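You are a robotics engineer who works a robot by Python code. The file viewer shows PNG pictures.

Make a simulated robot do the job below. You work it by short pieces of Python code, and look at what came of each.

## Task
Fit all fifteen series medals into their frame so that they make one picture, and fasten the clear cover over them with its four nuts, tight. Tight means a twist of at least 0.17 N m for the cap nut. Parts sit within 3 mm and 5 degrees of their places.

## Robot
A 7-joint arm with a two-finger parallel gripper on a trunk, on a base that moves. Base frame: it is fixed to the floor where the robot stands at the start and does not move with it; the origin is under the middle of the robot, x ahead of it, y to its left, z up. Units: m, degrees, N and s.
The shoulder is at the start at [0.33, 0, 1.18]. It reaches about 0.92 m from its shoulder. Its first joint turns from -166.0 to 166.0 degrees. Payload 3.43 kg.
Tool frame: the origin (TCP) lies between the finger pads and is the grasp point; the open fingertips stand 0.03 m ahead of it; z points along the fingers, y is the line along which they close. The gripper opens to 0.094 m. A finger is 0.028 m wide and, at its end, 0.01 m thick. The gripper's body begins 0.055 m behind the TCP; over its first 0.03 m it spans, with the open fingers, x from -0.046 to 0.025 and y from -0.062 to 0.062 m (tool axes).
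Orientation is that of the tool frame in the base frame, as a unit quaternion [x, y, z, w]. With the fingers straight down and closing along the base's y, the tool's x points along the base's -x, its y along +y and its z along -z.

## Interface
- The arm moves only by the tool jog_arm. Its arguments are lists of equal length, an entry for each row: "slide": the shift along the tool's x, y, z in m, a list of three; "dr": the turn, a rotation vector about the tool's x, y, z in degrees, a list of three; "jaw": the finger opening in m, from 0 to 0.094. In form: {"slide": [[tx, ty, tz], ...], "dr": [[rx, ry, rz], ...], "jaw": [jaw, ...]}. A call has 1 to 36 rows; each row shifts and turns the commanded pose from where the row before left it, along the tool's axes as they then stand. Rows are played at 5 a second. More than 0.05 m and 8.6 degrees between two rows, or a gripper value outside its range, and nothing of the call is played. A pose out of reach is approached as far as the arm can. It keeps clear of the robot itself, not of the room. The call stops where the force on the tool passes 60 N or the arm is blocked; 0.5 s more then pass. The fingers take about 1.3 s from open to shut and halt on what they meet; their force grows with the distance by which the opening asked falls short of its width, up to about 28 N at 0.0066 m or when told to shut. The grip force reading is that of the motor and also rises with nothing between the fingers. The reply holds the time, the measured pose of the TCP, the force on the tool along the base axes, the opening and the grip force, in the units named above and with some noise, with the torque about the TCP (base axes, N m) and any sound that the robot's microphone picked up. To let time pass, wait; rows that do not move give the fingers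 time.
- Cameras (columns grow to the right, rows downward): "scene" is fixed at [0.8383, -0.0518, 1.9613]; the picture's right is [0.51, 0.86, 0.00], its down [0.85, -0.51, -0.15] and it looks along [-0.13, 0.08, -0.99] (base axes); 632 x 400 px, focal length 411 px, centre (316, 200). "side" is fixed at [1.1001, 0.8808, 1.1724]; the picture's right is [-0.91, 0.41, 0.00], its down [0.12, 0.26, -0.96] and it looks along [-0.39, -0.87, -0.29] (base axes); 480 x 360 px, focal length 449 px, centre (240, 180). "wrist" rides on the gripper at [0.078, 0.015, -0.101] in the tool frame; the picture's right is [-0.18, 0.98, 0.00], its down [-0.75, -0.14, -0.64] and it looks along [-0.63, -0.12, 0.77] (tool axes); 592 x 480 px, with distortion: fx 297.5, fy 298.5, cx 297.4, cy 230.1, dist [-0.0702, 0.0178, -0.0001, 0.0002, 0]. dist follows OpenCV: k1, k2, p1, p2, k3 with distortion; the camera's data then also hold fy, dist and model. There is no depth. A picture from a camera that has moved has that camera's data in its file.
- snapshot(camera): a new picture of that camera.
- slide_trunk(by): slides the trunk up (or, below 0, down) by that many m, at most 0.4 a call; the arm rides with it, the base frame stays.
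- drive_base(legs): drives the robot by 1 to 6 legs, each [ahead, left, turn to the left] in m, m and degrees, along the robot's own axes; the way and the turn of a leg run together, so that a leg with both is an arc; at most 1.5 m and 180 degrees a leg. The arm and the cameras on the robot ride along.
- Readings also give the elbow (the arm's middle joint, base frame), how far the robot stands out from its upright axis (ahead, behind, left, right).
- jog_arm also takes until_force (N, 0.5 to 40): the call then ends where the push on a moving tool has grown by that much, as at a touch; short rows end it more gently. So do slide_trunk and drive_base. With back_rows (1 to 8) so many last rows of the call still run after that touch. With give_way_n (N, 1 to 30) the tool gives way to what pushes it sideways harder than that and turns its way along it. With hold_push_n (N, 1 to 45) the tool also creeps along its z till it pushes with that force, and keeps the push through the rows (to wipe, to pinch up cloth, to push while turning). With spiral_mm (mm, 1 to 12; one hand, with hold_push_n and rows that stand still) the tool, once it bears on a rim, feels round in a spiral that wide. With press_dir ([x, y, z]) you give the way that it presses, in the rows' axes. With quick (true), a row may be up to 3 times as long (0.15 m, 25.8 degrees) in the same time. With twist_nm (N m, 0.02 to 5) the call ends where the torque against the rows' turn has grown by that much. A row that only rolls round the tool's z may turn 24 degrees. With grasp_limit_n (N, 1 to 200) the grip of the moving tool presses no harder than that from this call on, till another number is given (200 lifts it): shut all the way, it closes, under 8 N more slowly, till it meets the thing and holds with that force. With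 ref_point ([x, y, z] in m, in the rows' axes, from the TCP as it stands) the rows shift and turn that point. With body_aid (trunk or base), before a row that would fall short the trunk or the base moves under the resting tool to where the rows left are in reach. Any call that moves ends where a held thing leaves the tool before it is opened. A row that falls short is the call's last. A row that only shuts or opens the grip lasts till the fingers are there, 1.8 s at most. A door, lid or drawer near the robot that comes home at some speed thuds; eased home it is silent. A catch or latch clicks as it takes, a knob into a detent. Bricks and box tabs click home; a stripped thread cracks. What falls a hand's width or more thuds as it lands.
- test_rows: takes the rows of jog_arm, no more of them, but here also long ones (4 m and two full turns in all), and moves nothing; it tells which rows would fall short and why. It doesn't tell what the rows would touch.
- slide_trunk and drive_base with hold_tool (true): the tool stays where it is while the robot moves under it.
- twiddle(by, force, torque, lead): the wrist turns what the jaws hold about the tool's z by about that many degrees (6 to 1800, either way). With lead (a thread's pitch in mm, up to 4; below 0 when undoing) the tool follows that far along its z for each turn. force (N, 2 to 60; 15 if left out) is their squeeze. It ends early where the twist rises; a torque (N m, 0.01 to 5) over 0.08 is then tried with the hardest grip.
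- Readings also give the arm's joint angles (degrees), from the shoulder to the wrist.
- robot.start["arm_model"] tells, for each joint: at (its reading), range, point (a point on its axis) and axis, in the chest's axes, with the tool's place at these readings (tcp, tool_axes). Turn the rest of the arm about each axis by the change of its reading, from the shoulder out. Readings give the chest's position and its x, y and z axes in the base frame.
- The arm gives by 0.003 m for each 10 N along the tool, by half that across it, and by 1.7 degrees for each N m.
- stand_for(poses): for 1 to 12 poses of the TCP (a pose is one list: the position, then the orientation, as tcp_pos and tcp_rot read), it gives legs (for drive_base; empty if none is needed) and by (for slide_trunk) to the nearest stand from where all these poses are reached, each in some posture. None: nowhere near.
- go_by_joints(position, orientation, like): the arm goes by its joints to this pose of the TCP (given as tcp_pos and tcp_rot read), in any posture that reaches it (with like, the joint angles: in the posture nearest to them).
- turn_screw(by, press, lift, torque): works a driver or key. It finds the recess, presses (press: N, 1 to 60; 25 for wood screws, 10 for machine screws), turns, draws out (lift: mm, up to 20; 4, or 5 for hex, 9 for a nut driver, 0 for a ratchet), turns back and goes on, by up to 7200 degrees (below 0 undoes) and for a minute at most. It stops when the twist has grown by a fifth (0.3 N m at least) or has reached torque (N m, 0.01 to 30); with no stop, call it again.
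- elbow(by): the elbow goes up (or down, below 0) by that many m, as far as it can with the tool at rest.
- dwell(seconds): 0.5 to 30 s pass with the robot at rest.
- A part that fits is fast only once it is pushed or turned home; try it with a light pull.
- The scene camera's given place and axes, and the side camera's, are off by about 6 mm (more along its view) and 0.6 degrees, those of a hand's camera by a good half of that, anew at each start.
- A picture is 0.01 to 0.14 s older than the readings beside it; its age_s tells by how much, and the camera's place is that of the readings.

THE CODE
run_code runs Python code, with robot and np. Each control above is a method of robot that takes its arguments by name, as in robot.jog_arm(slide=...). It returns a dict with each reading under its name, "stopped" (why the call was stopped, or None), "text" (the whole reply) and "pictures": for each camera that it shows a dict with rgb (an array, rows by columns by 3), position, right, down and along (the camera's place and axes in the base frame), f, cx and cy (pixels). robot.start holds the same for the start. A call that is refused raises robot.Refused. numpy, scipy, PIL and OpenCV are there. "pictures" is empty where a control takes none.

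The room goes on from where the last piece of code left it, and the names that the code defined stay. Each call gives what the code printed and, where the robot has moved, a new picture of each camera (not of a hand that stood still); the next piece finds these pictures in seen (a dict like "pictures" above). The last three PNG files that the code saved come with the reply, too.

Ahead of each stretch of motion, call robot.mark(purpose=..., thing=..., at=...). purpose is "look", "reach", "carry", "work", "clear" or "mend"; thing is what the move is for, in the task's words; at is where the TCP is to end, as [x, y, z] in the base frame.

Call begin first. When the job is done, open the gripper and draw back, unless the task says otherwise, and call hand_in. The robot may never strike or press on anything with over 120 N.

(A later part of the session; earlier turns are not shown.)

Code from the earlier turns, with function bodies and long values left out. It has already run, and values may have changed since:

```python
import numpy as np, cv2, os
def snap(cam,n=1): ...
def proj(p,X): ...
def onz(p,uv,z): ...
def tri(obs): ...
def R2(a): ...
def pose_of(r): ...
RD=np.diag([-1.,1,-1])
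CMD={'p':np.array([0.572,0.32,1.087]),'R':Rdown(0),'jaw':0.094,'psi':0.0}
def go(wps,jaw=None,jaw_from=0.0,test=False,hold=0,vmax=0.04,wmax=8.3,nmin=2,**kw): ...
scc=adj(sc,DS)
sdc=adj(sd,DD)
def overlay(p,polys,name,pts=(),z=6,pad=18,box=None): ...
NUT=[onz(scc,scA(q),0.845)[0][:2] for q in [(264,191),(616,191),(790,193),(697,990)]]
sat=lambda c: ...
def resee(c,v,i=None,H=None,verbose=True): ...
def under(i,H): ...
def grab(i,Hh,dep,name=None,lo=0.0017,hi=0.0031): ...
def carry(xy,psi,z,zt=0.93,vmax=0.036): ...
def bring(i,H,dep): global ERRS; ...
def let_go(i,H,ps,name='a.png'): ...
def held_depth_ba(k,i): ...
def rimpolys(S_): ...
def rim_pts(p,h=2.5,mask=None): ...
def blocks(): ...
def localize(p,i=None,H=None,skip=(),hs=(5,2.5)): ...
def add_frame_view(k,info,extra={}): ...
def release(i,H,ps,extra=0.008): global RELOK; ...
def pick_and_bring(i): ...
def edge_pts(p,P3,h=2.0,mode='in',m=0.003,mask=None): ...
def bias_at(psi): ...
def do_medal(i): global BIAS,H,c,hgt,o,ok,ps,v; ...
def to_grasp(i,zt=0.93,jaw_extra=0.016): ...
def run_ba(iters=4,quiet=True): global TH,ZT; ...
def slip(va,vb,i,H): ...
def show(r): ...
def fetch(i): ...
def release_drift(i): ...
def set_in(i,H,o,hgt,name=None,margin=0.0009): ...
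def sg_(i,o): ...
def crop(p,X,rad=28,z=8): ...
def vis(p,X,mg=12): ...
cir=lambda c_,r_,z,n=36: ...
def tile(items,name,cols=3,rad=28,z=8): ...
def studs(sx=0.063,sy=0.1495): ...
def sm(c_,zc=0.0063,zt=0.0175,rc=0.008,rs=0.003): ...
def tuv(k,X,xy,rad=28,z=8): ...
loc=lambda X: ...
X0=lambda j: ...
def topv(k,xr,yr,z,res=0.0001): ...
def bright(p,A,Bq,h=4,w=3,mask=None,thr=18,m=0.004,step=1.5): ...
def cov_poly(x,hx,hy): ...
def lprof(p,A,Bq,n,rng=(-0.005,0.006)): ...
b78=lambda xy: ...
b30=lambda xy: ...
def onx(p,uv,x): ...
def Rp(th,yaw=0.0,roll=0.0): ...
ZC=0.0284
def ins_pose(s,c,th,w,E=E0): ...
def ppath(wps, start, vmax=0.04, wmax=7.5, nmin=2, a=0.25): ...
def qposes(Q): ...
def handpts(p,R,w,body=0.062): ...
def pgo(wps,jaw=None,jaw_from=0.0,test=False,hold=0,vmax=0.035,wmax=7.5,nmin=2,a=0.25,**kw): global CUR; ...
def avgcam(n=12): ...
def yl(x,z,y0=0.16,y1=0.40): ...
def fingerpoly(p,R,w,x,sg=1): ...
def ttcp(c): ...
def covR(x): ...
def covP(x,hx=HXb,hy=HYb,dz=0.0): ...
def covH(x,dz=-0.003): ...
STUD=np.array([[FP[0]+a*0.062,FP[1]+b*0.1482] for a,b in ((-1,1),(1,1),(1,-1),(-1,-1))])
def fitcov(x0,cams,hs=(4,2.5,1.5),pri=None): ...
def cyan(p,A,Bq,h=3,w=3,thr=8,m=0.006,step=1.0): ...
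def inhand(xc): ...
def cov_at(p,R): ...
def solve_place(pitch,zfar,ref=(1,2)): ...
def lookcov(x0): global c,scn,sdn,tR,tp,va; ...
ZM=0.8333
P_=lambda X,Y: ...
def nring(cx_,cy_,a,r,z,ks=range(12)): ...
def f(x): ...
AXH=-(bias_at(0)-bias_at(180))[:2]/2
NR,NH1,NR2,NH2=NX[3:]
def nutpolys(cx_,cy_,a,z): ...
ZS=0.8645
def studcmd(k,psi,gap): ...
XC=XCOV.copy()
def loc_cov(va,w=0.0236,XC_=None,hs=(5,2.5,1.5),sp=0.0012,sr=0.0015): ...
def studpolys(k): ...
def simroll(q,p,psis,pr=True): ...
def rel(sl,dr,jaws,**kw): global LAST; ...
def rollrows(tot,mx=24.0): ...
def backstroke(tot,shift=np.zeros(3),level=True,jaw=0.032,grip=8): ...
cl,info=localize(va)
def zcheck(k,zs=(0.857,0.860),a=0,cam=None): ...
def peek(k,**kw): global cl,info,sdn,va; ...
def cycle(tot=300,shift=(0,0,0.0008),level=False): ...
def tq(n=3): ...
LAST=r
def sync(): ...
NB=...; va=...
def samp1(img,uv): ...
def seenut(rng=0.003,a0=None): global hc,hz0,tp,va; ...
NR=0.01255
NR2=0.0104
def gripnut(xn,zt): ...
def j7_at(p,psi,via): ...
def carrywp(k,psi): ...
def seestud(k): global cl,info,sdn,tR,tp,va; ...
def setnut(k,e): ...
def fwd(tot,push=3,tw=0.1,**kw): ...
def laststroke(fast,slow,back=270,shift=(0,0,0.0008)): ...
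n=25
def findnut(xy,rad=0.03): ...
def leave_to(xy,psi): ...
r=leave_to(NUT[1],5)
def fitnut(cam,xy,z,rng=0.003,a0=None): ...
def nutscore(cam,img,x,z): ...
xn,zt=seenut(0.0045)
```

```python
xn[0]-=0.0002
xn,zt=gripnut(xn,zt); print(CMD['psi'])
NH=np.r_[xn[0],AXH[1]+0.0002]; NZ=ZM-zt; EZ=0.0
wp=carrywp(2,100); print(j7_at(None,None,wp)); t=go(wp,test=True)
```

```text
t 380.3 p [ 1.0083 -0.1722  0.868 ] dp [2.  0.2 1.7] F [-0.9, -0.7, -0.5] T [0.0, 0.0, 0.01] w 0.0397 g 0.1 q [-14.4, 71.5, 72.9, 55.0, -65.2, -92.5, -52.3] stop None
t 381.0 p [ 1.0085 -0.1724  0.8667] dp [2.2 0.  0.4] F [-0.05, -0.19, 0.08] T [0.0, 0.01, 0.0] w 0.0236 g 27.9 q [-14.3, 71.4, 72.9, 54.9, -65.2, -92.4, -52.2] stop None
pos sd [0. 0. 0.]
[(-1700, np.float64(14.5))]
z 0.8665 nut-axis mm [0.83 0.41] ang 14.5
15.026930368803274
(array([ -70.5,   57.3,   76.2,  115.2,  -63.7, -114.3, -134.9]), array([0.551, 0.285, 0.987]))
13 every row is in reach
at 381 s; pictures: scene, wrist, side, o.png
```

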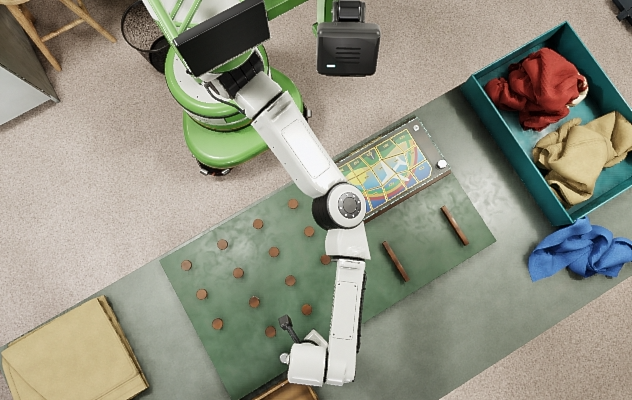

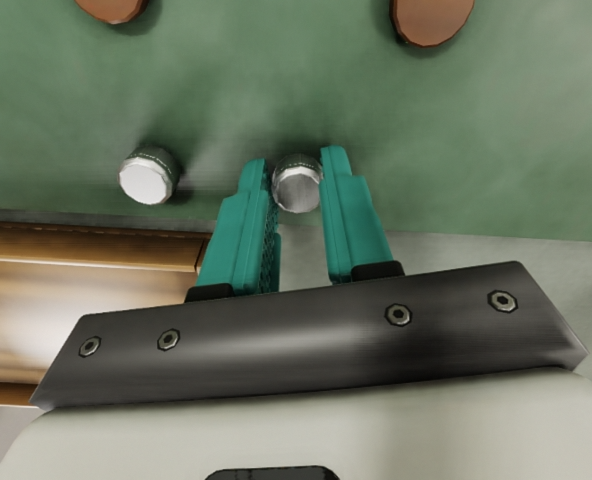

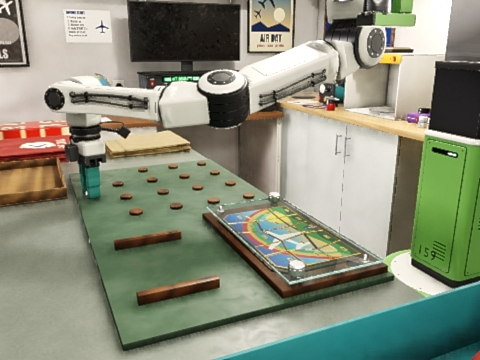

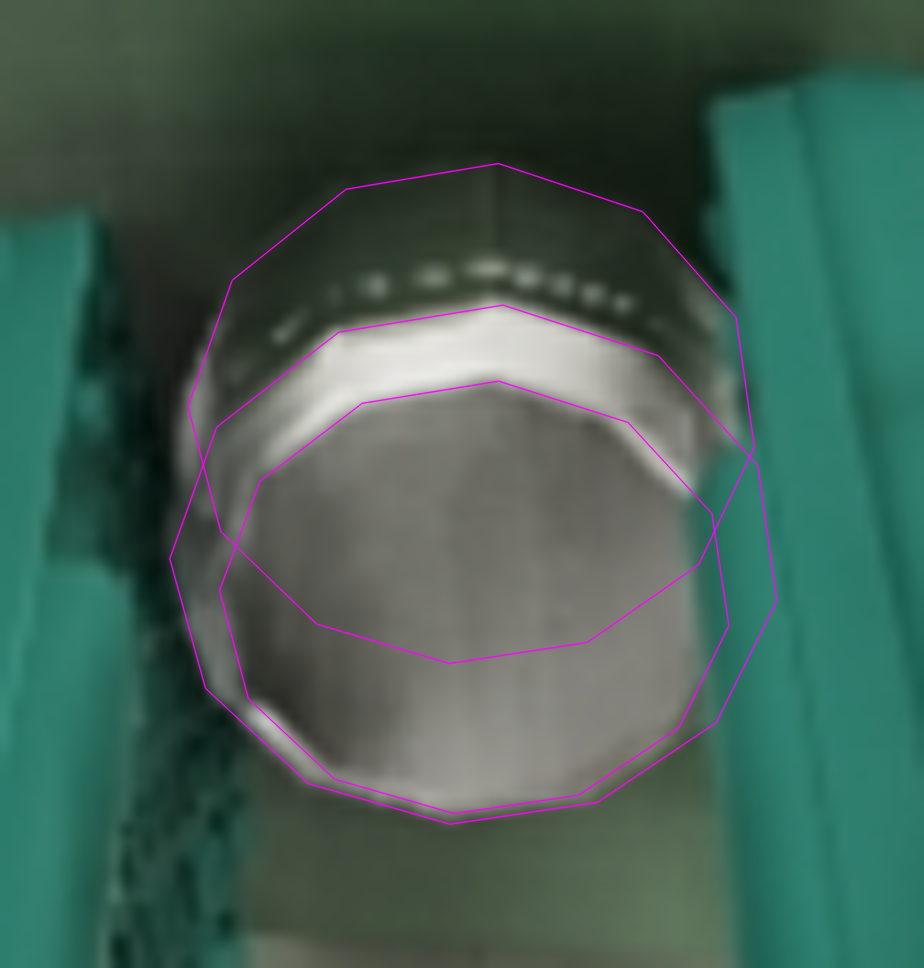

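```python
wp=carrywp(2,96)
robot.mark(purpose="carry",thing="cap nut",at=[float(v) for v in wp[-1][0]-[0,0,0.008]])
r=go(wp,hold=1); print(np.round(np.degrees(pose_of(r)[1][:2,2]),2),r['elbow']); es=seestud(2)
```

```text
t 384.3 p [0.7843 0.0854 0.9038] dp [-0.8  1.2  2.1] F [0.3, -0.6, 0.3] T [-0.02, 0.02, 0.04] w 0.0233 g 28.2 q [-71.8, 71.5, 87.6, 114.7, -73.8, -99.5, -137.1] stop None
[0.32 0.02] [0.5564, 0.3242, 1.0645]
pos sd [0. 0. 0.]
[ 0.16 -0.03 -0.88 -0.19  0.24  0.04] {0: 47, 2: 59, 12: 22}
[None, (13, -0.26), (221, -0.03), (70, -0.02)] [ 2.54 -0.13  0.51 -0.15  0.94 -0.65]
reading nut-stud [1.3  1.98 4.69]
medals nut-stud [1.06 1.43 5.36]
cover nut-stud [-1.33  2.45  4.22]
at 384 s; pictures: scene, wrist, side, o.png
```

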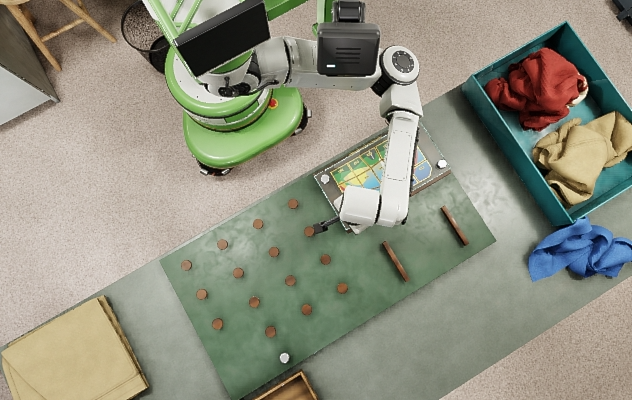

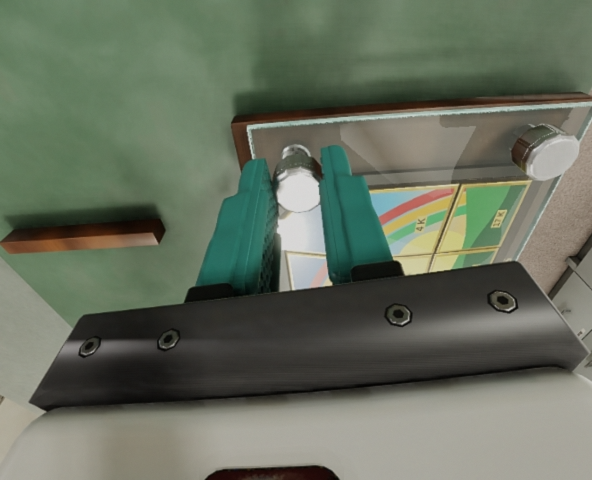

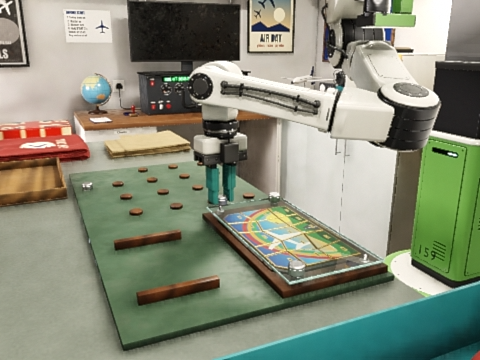

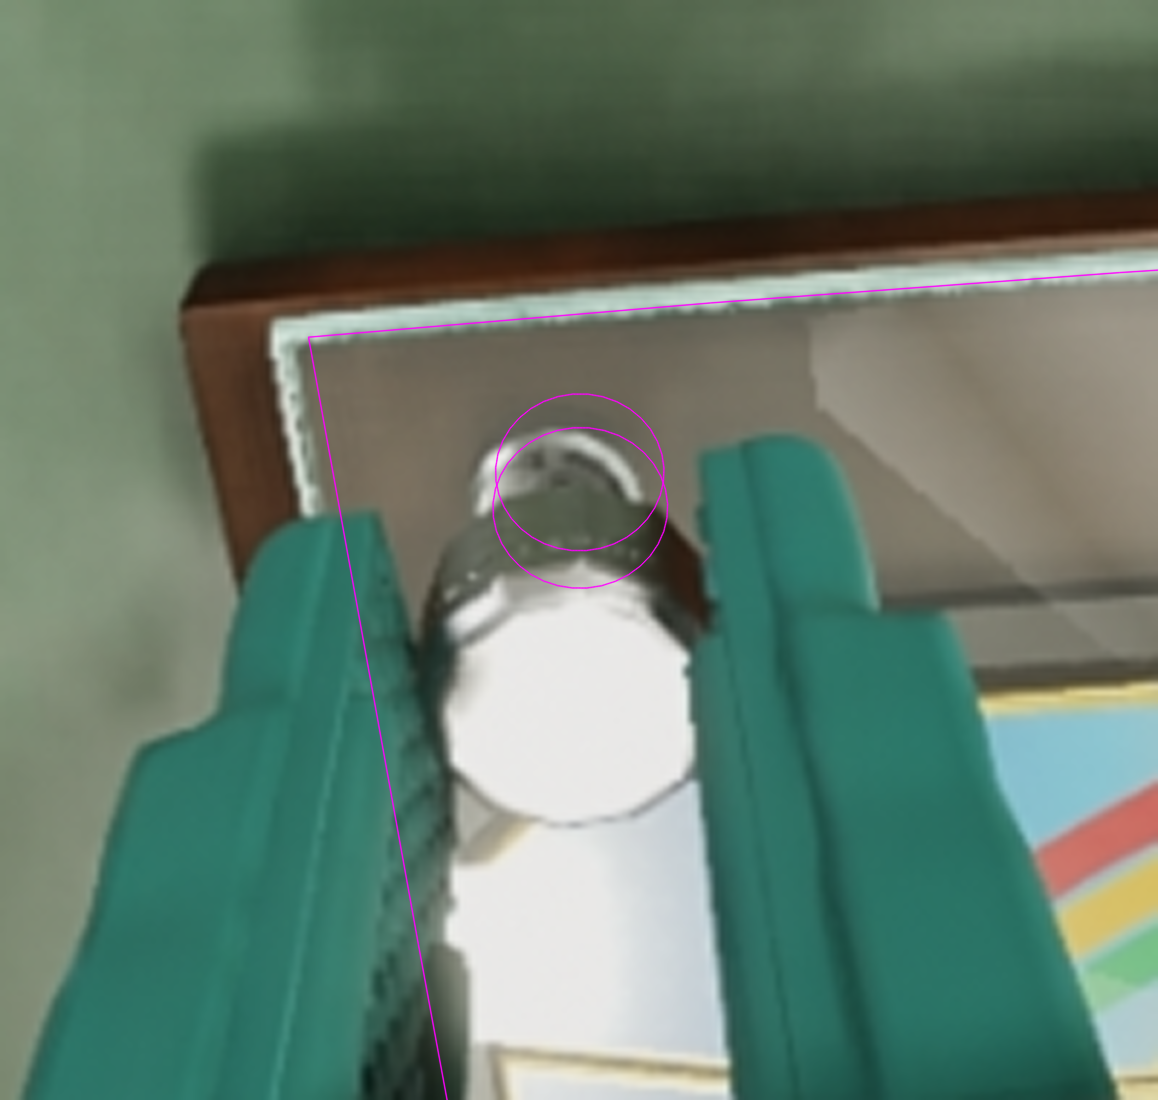

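```python
def reloc(k,shift):
    global cl
    vb=dict(va); vb['position']=va['position']+np.array(shift); cl,info=localize(vb); p_,R_=ttcp(cl); e=p_+R_@RD.T@np.r_[NH,NZ]-np.r_[STUD[k],ZS]
    print(np.round(info['d']*1e3,2),{k_:sum(len(u) for u in E.values()) for k_,E in info['Ms'].items()},'nut-stud',np.round(e*1e3,2))
    overlay(cl,[covP(XC)]+studpolys(k)[:2],'o.png',box=(230,100,360,220),z=9); return e
e=reloc(2,[-0.0023,0,0])
```

```text
[ 1.53 -0.41  0.78 -0.25  0.53  0.43] {0: 50, 8: 19, 3: 23, 2: 94, 12: 21} nut-stud [-2.6   2.34  3.84]
at 384 s; pictures: o.png
```

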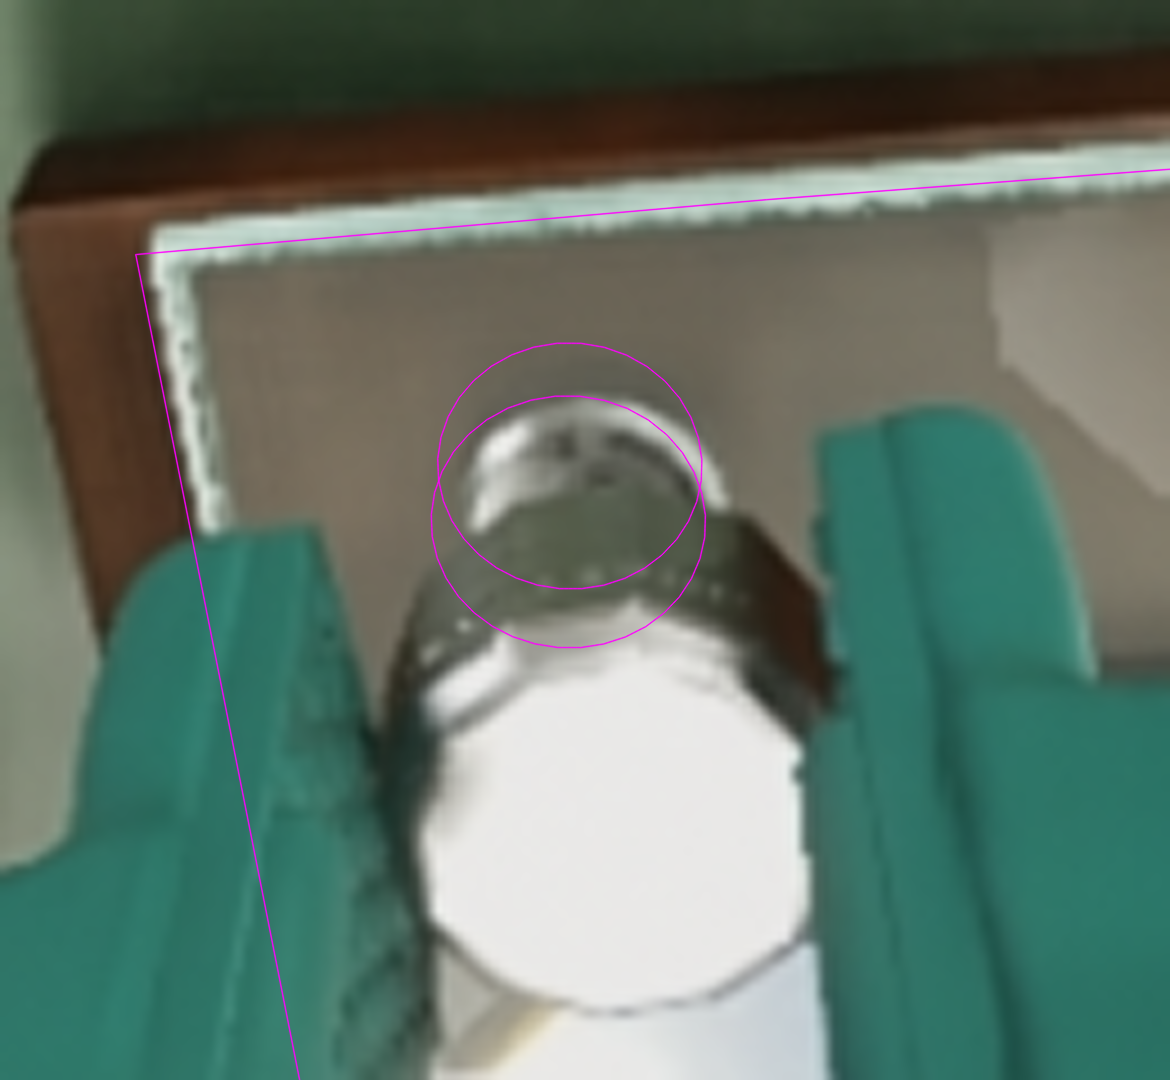

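```python
es=setnut(2,np.array([-0.0009,0.0016,0.0047]))
```

```text
t 386.1 p [0.7872 0.0829 0.8979] dp [ 1.3 -0.1  8.8] F [0.0, 1.2, 0.4] T [0.0, 0.1, 0.0] w 0.0233 g 28.2 q [-71.4, 71.0, 88.0, 114.3, -73.1, -99.3, -137.1] stop stopped in row 7: the force on the tool changed by as much as was asked; the commanded pose now lies on the row's line, as far along as the tool got
["stopped in row 7: the force on the tool changed by as much as was asked; the commanded pose now lies on the row's line, as far along as the tool got"]
pos sd [0. 0. 0.]
[ 0.77  0.32 -0.93 -0.16  0.41  0.17] {0: 55, 2: 94}
[None, (6, -0.2), (201, 0.02), (59, 0.01)] [ 1.06  0.36  0.18 -0.2   0.77 -1.36]
reading nut-stud [ 2.22 -0.78 -1.16]
medals nut-stud [ 1.36 -1.03 -0.23]
cover nut-stud [ 1.13 -0.27 -1.06]
at 386 s; pictures: scene, wrist, side, o.png
```

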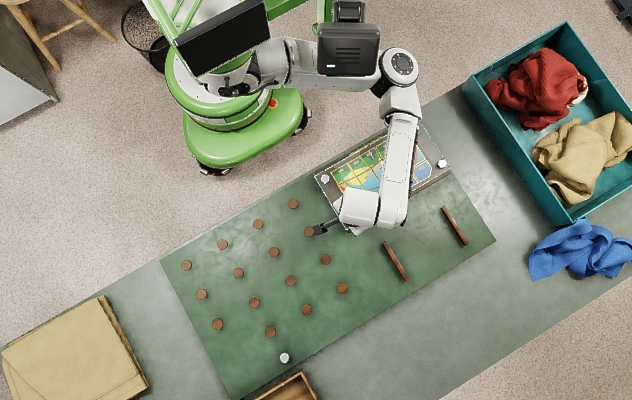

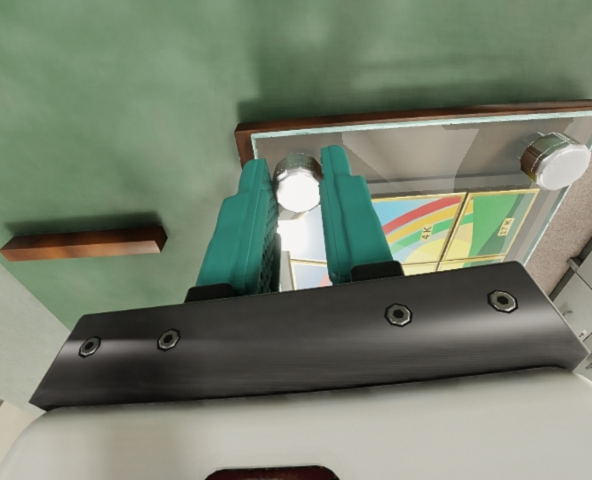

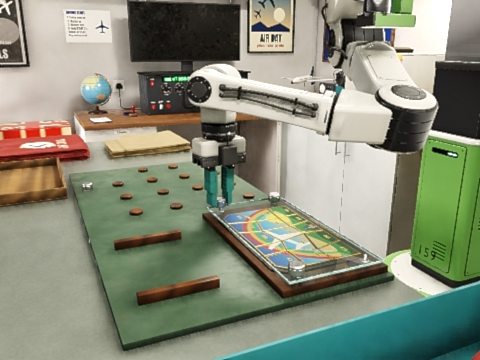

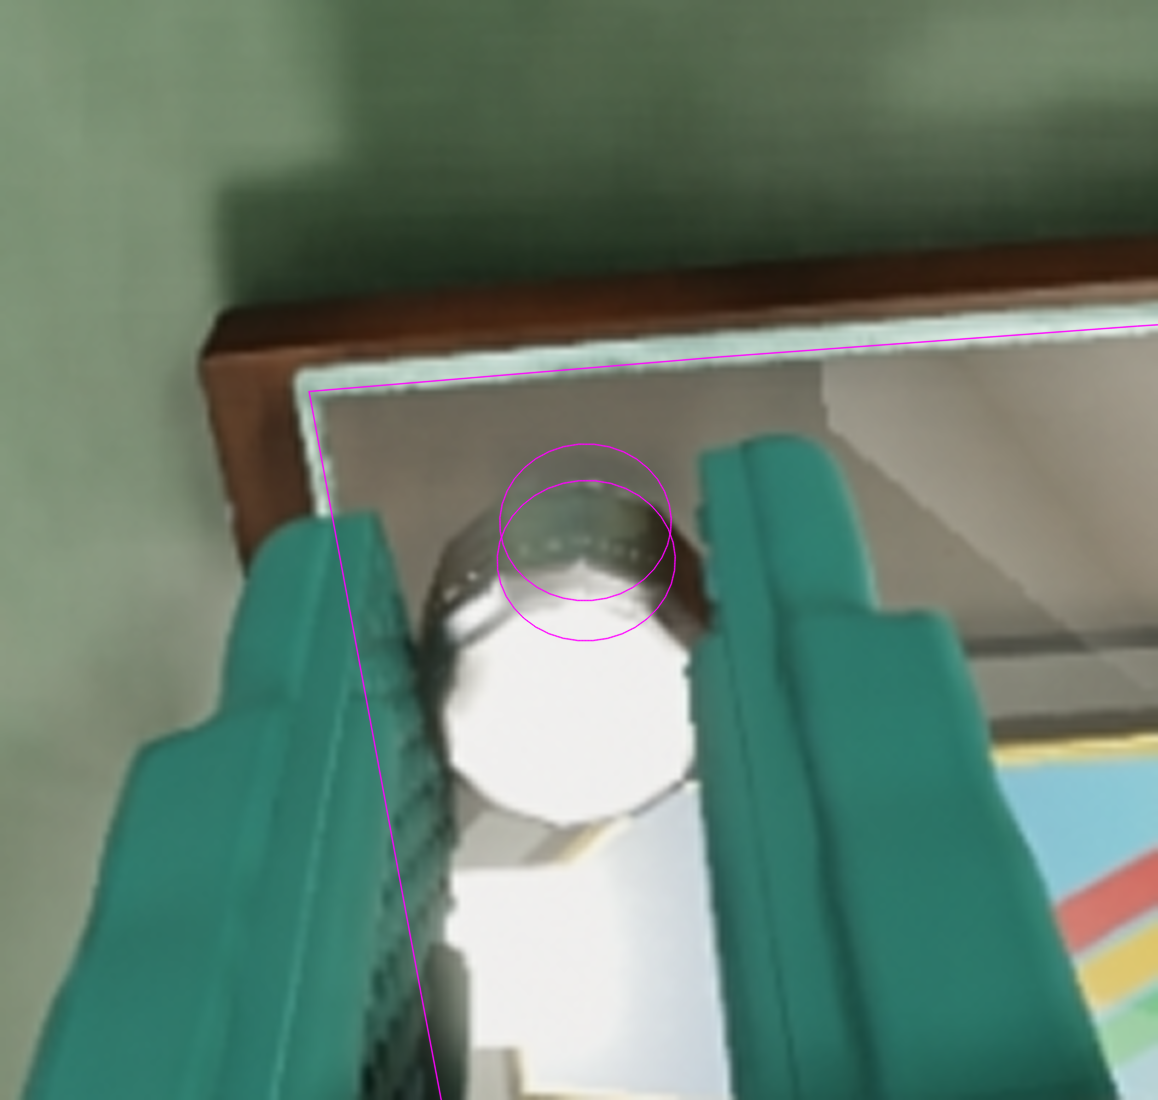

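```python
R_=CMD['R']; d=R_.T@np.array([-0.0011,0.0006,0])
r=rel([d/2,d/2]+[[0,0,0]]*4,[[0,0,0]]*6,[0.0]*6,hold_push_n=2.5)
es=seestud(2)
```

```text
t 387.8 p [0.7866, 0.0837, 0.8948] psi 95.8 tilt [0.16 0.01] F [-0.59, -0.22, 0.45] T [0.01, 0.08, 0.01] w 0.0233 g 28.0 q [-71.6, 70.7, 88.3, 114.2, -72.7, -99.1, -136.9] elb 1.0597
    ["joints allow a turn about the tool's z of: [140.0, -40.0]"]
pos sd [0. 0. 0.]
[ 2.01 -0.    0.22  0.26  0.71  0.57] {0: 49, 3: 16, 2: 80}
[None, (6, -0.13), (208, 0.05), (58, 0.02)] [ 1.42  0.28  0.23 -0.19  0.87 -1.43]
reading nut-stud [ 1.52 -0.03 -4.31]
medals nut-stud [-0.6   0.26 -4.5 ]
cover nut-stud [ 0.05  0.48 -4.29]
at 388 s; pictures: scene, wrist, side, o.png
```

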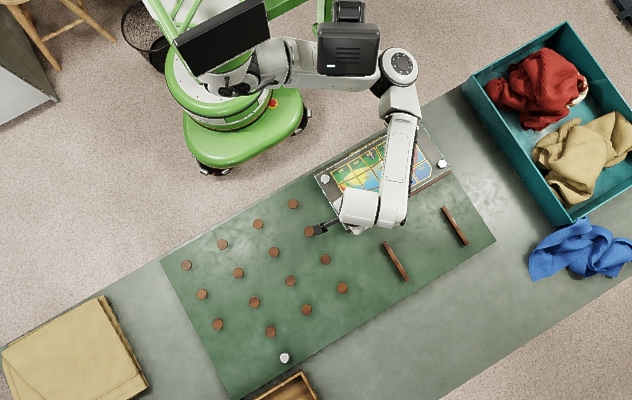

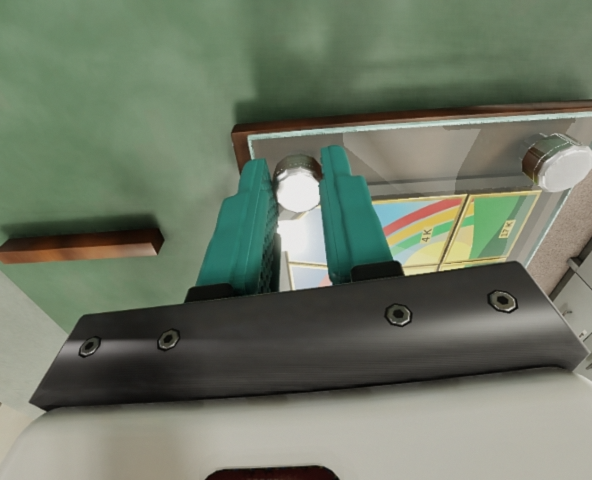

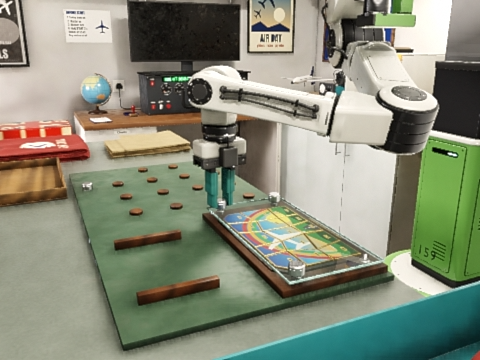

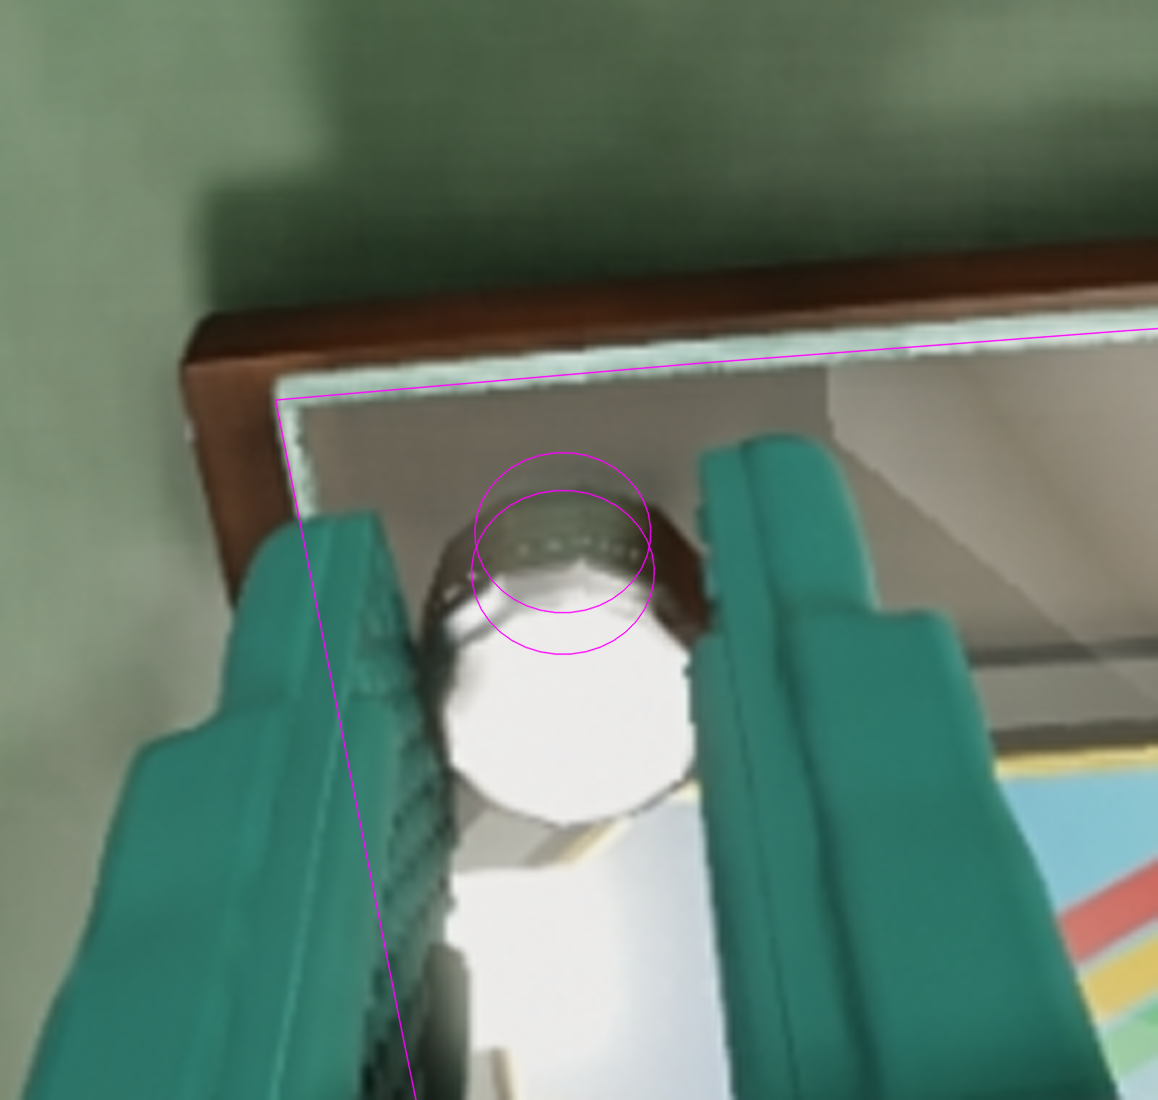

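```python
robot.mark(purpose="work",thing="cap nut",at=[float(v) for v in np.array(LAST['tcp_pos'])-[0,0,0.003]])
print(robot.test_rows(slide=[[0,0,0]]*13,dr=[[0,0,300/13]]*13,jaw=[0.0]*13)['text'])
r=fwd(300,grasp_limit_n=8)
psi_now=lambda:np.degrees(np.arctan2(-pose_of(LAST)[1][1,0],-pose_of(LAST)[1][0,0]))
peek(2,zs=(0.859,0.861),a=np.radians(15+psi_now()))
```

```text
every row is in reach
t 391.6 p [0.7871, 0.0854, 0.8939] psi 156.1 tilt [0.14 0.09] F [1.0, 3.4, 0.6] T [0.16, -0.05, 0.04] w 0.0238 g 9.4 q [-70.1, 83.9, 98.0, 113.7, -81.0, -85.1, 159.4] elb 1.1349
    ["joints allow a turn about the tool's z of: [0.0, -340.0]"]
pos sd [0. 0. 0.]
[ 1.6   0.25  0.25 -0.11  0.51 -0.19] {11: 31, 1: 68, 0: 25, 8: 63, 3: 17} [0.78804095 0.08406357 0.8929027 ]
at 392 s; pictures: scene, wrist, side, o.png
```

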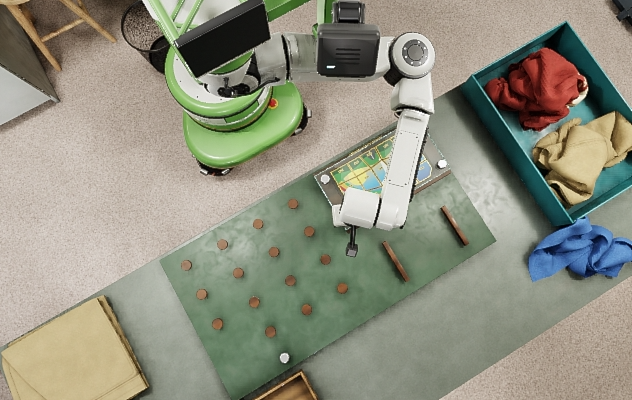

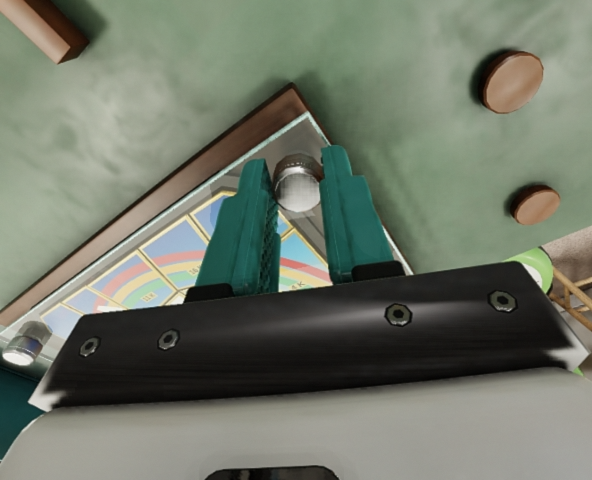

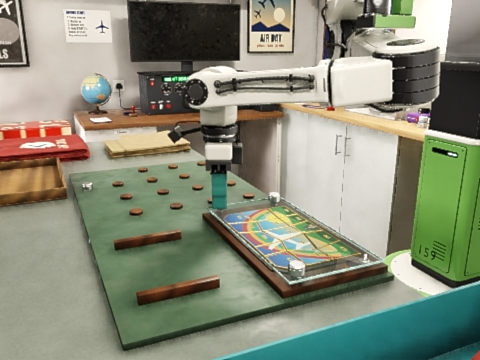

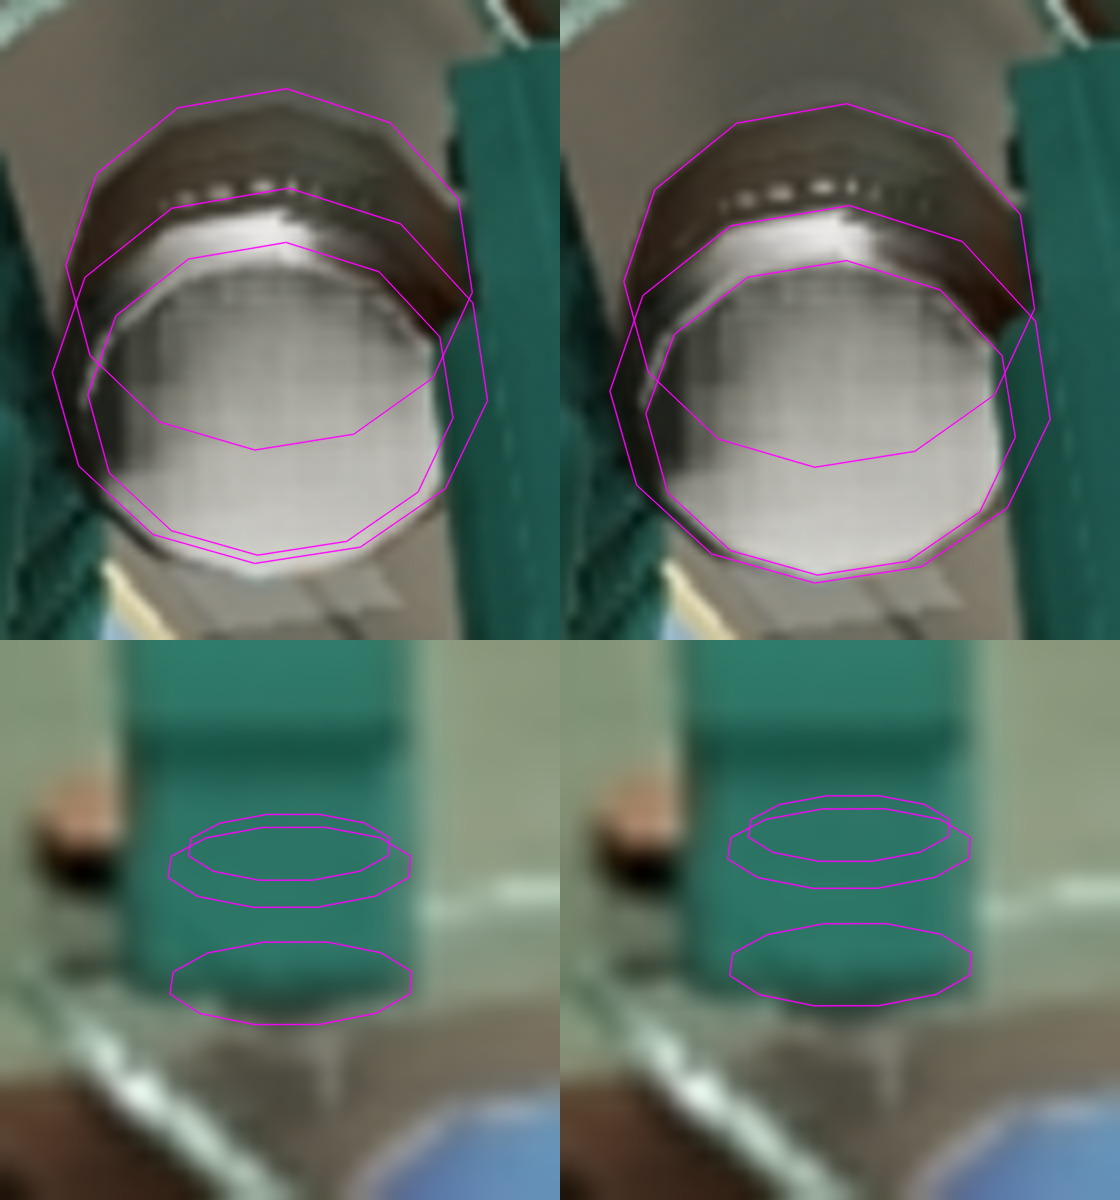

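```python
r=cycle(270,shift=(-0.00045,0.0007,0.0008))
if not r['stopped']: r=cycle(270,shift=(0,0,0.0012))
if not r['stopped']: r=laststroke(205,60,shift=(0,0,0.0012))
peek(2,zs=(0.859,0.860),a=np.radians(psi_now()+15))
```

```text
t 396.1 p [0.7865, 0.0842, 0.8929] psi 66.2 tilt [-0.06  0.1 ] F [-0.7, 0.0, 1.0] T [-0.04, 0.0, 0.01] w 0.0239 g 7.2 q [-71.6, 70.5, 88.5, 114.0, -72.6, -99.2, -107.0] elb 1.054
    ["joints allow a turn about the tool's z of: [140.0, -70.0]"]
t 399.8 p [0.7863, 0.0855, 0.8928] psi 156.0 tilt [0.27 0.18] F [3.0, 1.2, 1.3] T [0.11, -0.09, 0.01] w 0.0239 g 7.1 q [-70.4, 82.3, 97.8, 113.6, -79.5, -86.0, 159.8] elb 1.1264
    ["joints allow a turn about the tool's z of: [0.0, -340.0]"]
t 404.4 p [0.7853, 0.0848, 0.8932] psi 65.9 tilt [0.03 0.16] F [2.1, -1.7, 0.7] T [0.02, -0.07, 0.03] w 0.0239 g 7.9 q [-71.6, 72.1, 90.2, 114.0, -73.3, -97.0, -107.3] elb 1.0681
    ["joints allow a turn about the tool's z of: [130.0, -70.0]"]
t 408.1 p [0.7867, 0.084, 0.8916] psi 155.9 tilt [0.36 0.04] F [3.2, -0.2, 4.1] T [-0.06, -0.05, 0.01] w 0.0239 g 8.5 q [-70.3, 83.1, 98.9, 113.5, -79.8, -84.4, 159.8] elb 1.1342
    ["joints allow a turn about the tool's z of: [0.0, -340.0]"]
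t 413.1 p [0.7863, 0.0852, 0.8921] psi 66.1 tilt [0.13 0.22] F [2.1, -2.6, 0.0] T [-0.03, -0.05, 0.02] w 0.0239 g 8.2 q [-71.8, 69.7, 88.7, 114.0, -71.6, -99.3, -106.6] elb 1.0533
    ["joints allow a turn about the tool's z of: [150.0, -70.0]"]
t 417.6 p [0.7861, 0.0856, 0.8904] psi -174.5 tilt [0.11 0.01] F [-0.4, -0.4, 0.0] T [-0.04, 0.03, -0.08] w 0.0239 g 8.1 q [-70.1, 84.1, 99.6, 113.5, -80.5, -83.5, 130.0] elb 1.1396
    ["joints allow a turn about the tool's z of: [0.0, -310.0]", 'stopped in row 19: the torque grew by the amount asked; the commanded pose is now the measured one']
pos sd [0. 0. 0.]
[ 2.12  0.34  0.76  0.2   1.22 -0.42] {11: 24, 1: 117, 5: 55, 0: 17, 8: 152, 6: 19, 14: 21, 13: 115, 7: 90, 3: 75, 10: 37} [0.78698528 0.08492171 0.88945767]
at 418 s; pictures: scene, wrist, side, o.png
```

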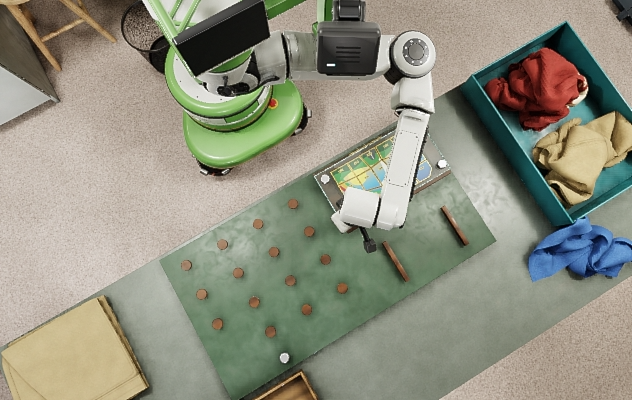

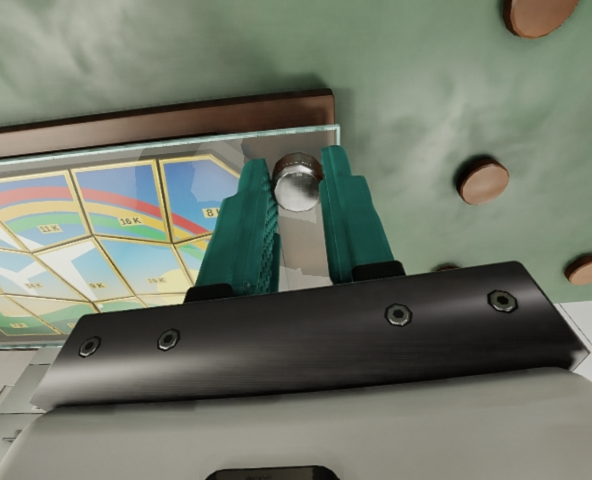

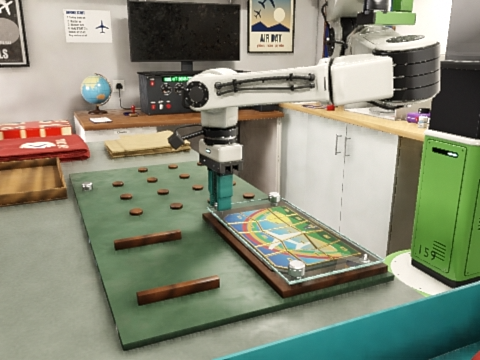

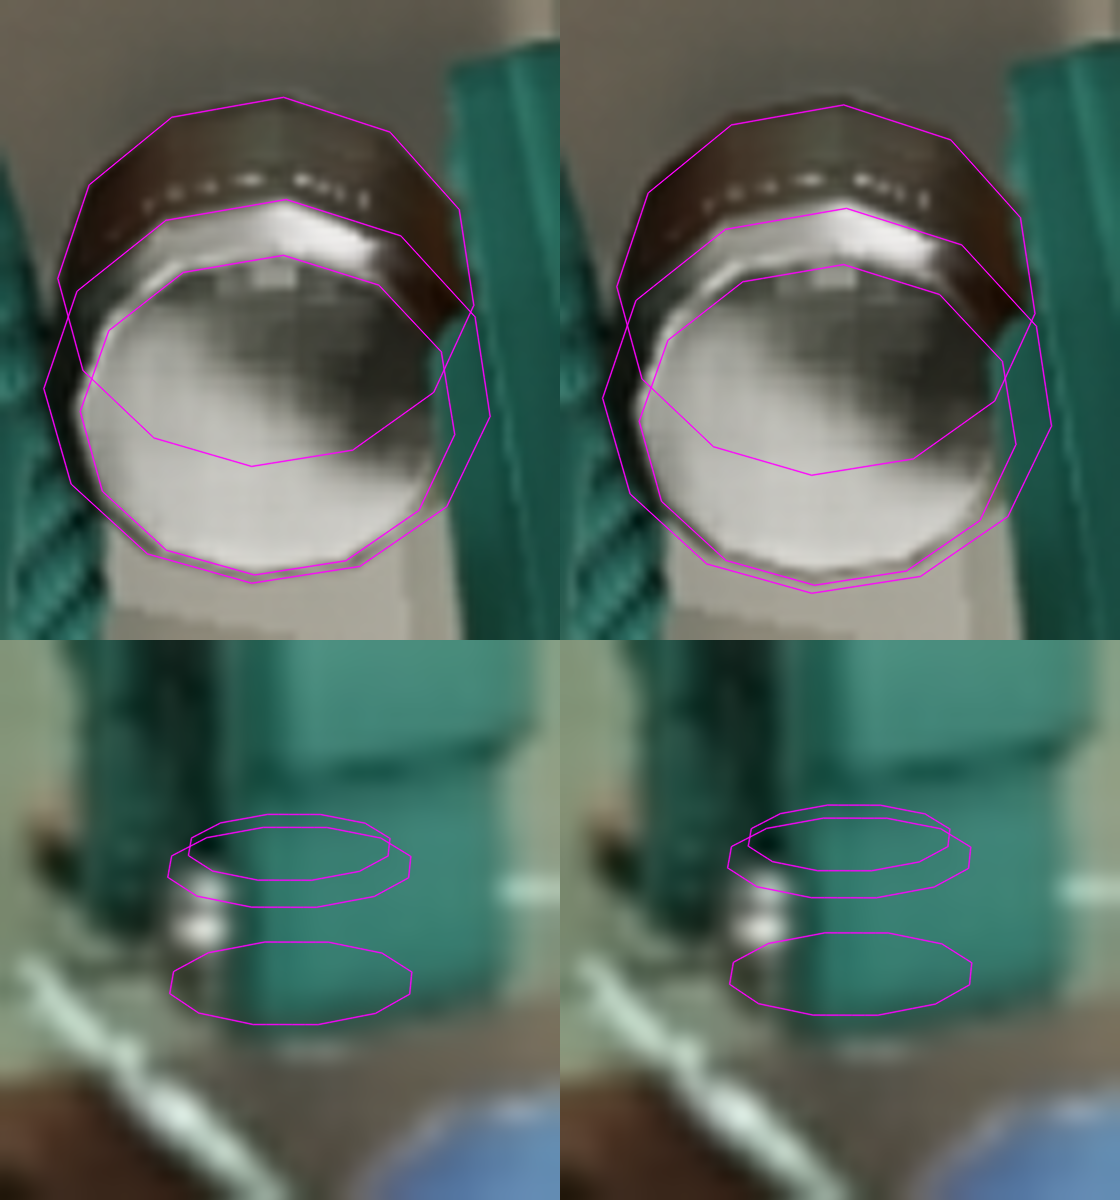

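```python
def tighten():
    r=rel([[0,0,0]]*5,[[0,0,a] for a in (0,1.75,1.75,1.75,1.75)],[0.0]*5,grasp_limit_n=200)
    for i in range(5):
        Tq=r['wrist_torque'][2]
        if Tq>=0.225: break
        if r['stopped']: a=min(3.2,(0.26-Tq)/0.123); r=rel([[0,0,0]]*2,[[0,0,a/2]]*2,[0.0]*2); continue
        a=float(np.clip((0.25-Tq)/0.016,1.5,8)); n=int(np.ceil(a/1.2))
        r=rel([[0,0,0]]*n,[[0,0,a/n]]*n,[0.0]*n,twist_nm=max(0.08,0.32-Tq))
    return r
r=tighten()
```

```text
t 419.0 p [0.7861, 0.0855, 0.8903] psi 178.9 tilt [0.23 0.34] F [-0.5, -0.6, -0.2] T [0.02, -0.03, 0.14] w 0.0235 g 27.3 q [-70.3, 83.0, 98.7, 113.7, -79.6, -84.9, 136.5] elb 1.1319
    ["joints allow a turn about the tool's z of: [0.0, -320.0]"]
t 420.4 p [0.7861, 0.0856, 0.8903] psi 172.5 tilt [0.25 0.33] F [-0.9, -0.6, -0.1] T [0.02, -0.02, 0.24] w 0.0235 g 27.1 q [-70.3, 83.3, 99.0, 113.7, -79.8, -84.5, 143.0] elb 1.1332
    ["joints allow a turn about the tool's z of: [0.0, -320.0]"]
at 420 s; pictures: scene, wrist, side
```

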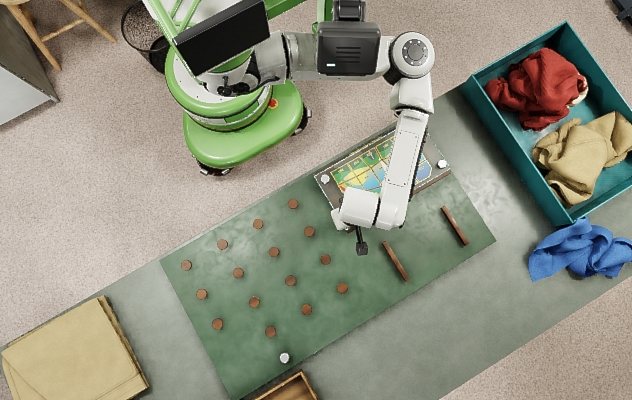

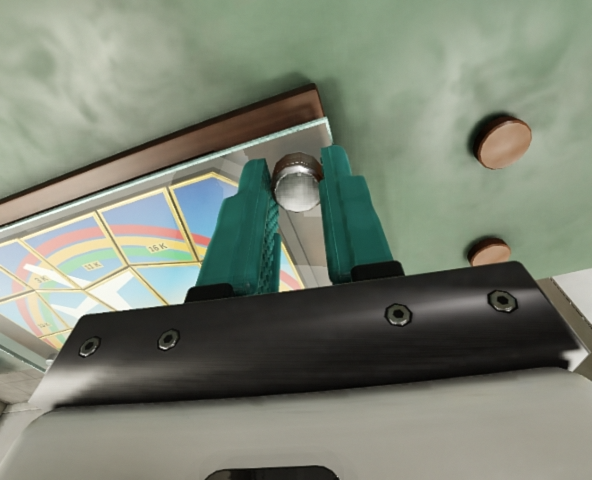

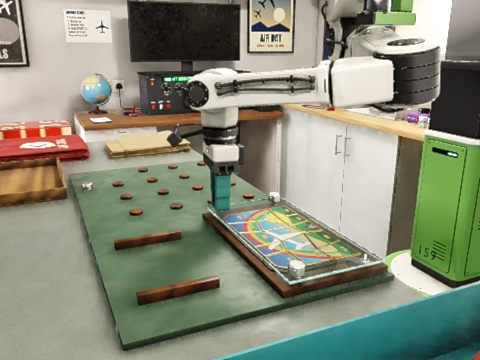

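```python
print(findnut(NUT[2]))
scn=dict(scc); sdn=dict(sdc)
print(tri([(scn,(301.5,371.5)),(sdn,(60,159))]), onz(scn,(301.5,371.5),0.87),onz(scn,(258,399),0.87))
def sync():
    p_,R_=pose_of(LAST); CMD['p']=p_-[0,0,0.001]; CMD['R']=R_; ps=float(np.degrees(np.arctan2(-R_[1,0],-R_[0,0])))
    if LAST['joint angles'][6]>60 and ps>60: ps-=360
    CMD['psi']=ps; CMD['jaw']=0.040
fn=findnut(NUT[2])
if fn is not None and np.linalg.norm(fn[0]-NUT[2])<0.004:
    r=leave_to(NUT[2]+[-0.001,0.001],-15)
    xn,zt=seenut(0.0045)
```

```text
(array([ 1.00996272, -0.24139872]), np.float32(68.833336))
(array([ 1.05753458, -0.21017921,  0.92010885]), [array([1.6, 3.7]), array([4.1, 0.5])]) [[ 1.0585045  -0.21669119  0.87      ]] [[ 1.05980487 -0.34252799  0.87      ]]
t 421.3 p [0.7859, 0.0861, 0.8915] psi 172.0 tilt [0.24 0.21] F [-0.1, 0.04, -0.49] T [-0.01, -0.01, -0.02] w 0.0395 g 0.0 q [-70.3, 83.4, 98.9, 113.6, -79.9, -84.5, 143.5] elb 1.1332
    ["joints allow a turn about the tool's z of: [0.0, -320.0]"]
(array([ -4.7,  78.5,  82.7,  45.6, -76.7, -87.1, -25.6]), array([ 0.777, -0.007,  1.114]))
25 every row is in reach
t 426.8 p [ 1.0077 -0.2431  0.8839] dp [-0.5 -1.6  0.2] F [-0.5, -0.8, 0.4] T [-0.03, 0.03, 0.0] w 0.0395 g 0.0 q [-4.8, 76.3, 77.8, 46.7, -71.7, -89.2, -25.5] stop None
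pos sd [0. 0. 0.]
[(-2901, np.float64(15.6)), (-2898, np.float64(15.6)), (-2898, np.float64(15.3)), (-2895, np.float64(15.3)), (-2895, np.float64(15.3)), (-2697, np.float64(27.7))]
z 0.8835 nut-axis mm [1.82 2.59] ang 15.6
at 427 s; pictures: scene, wrist, side, o.png
```

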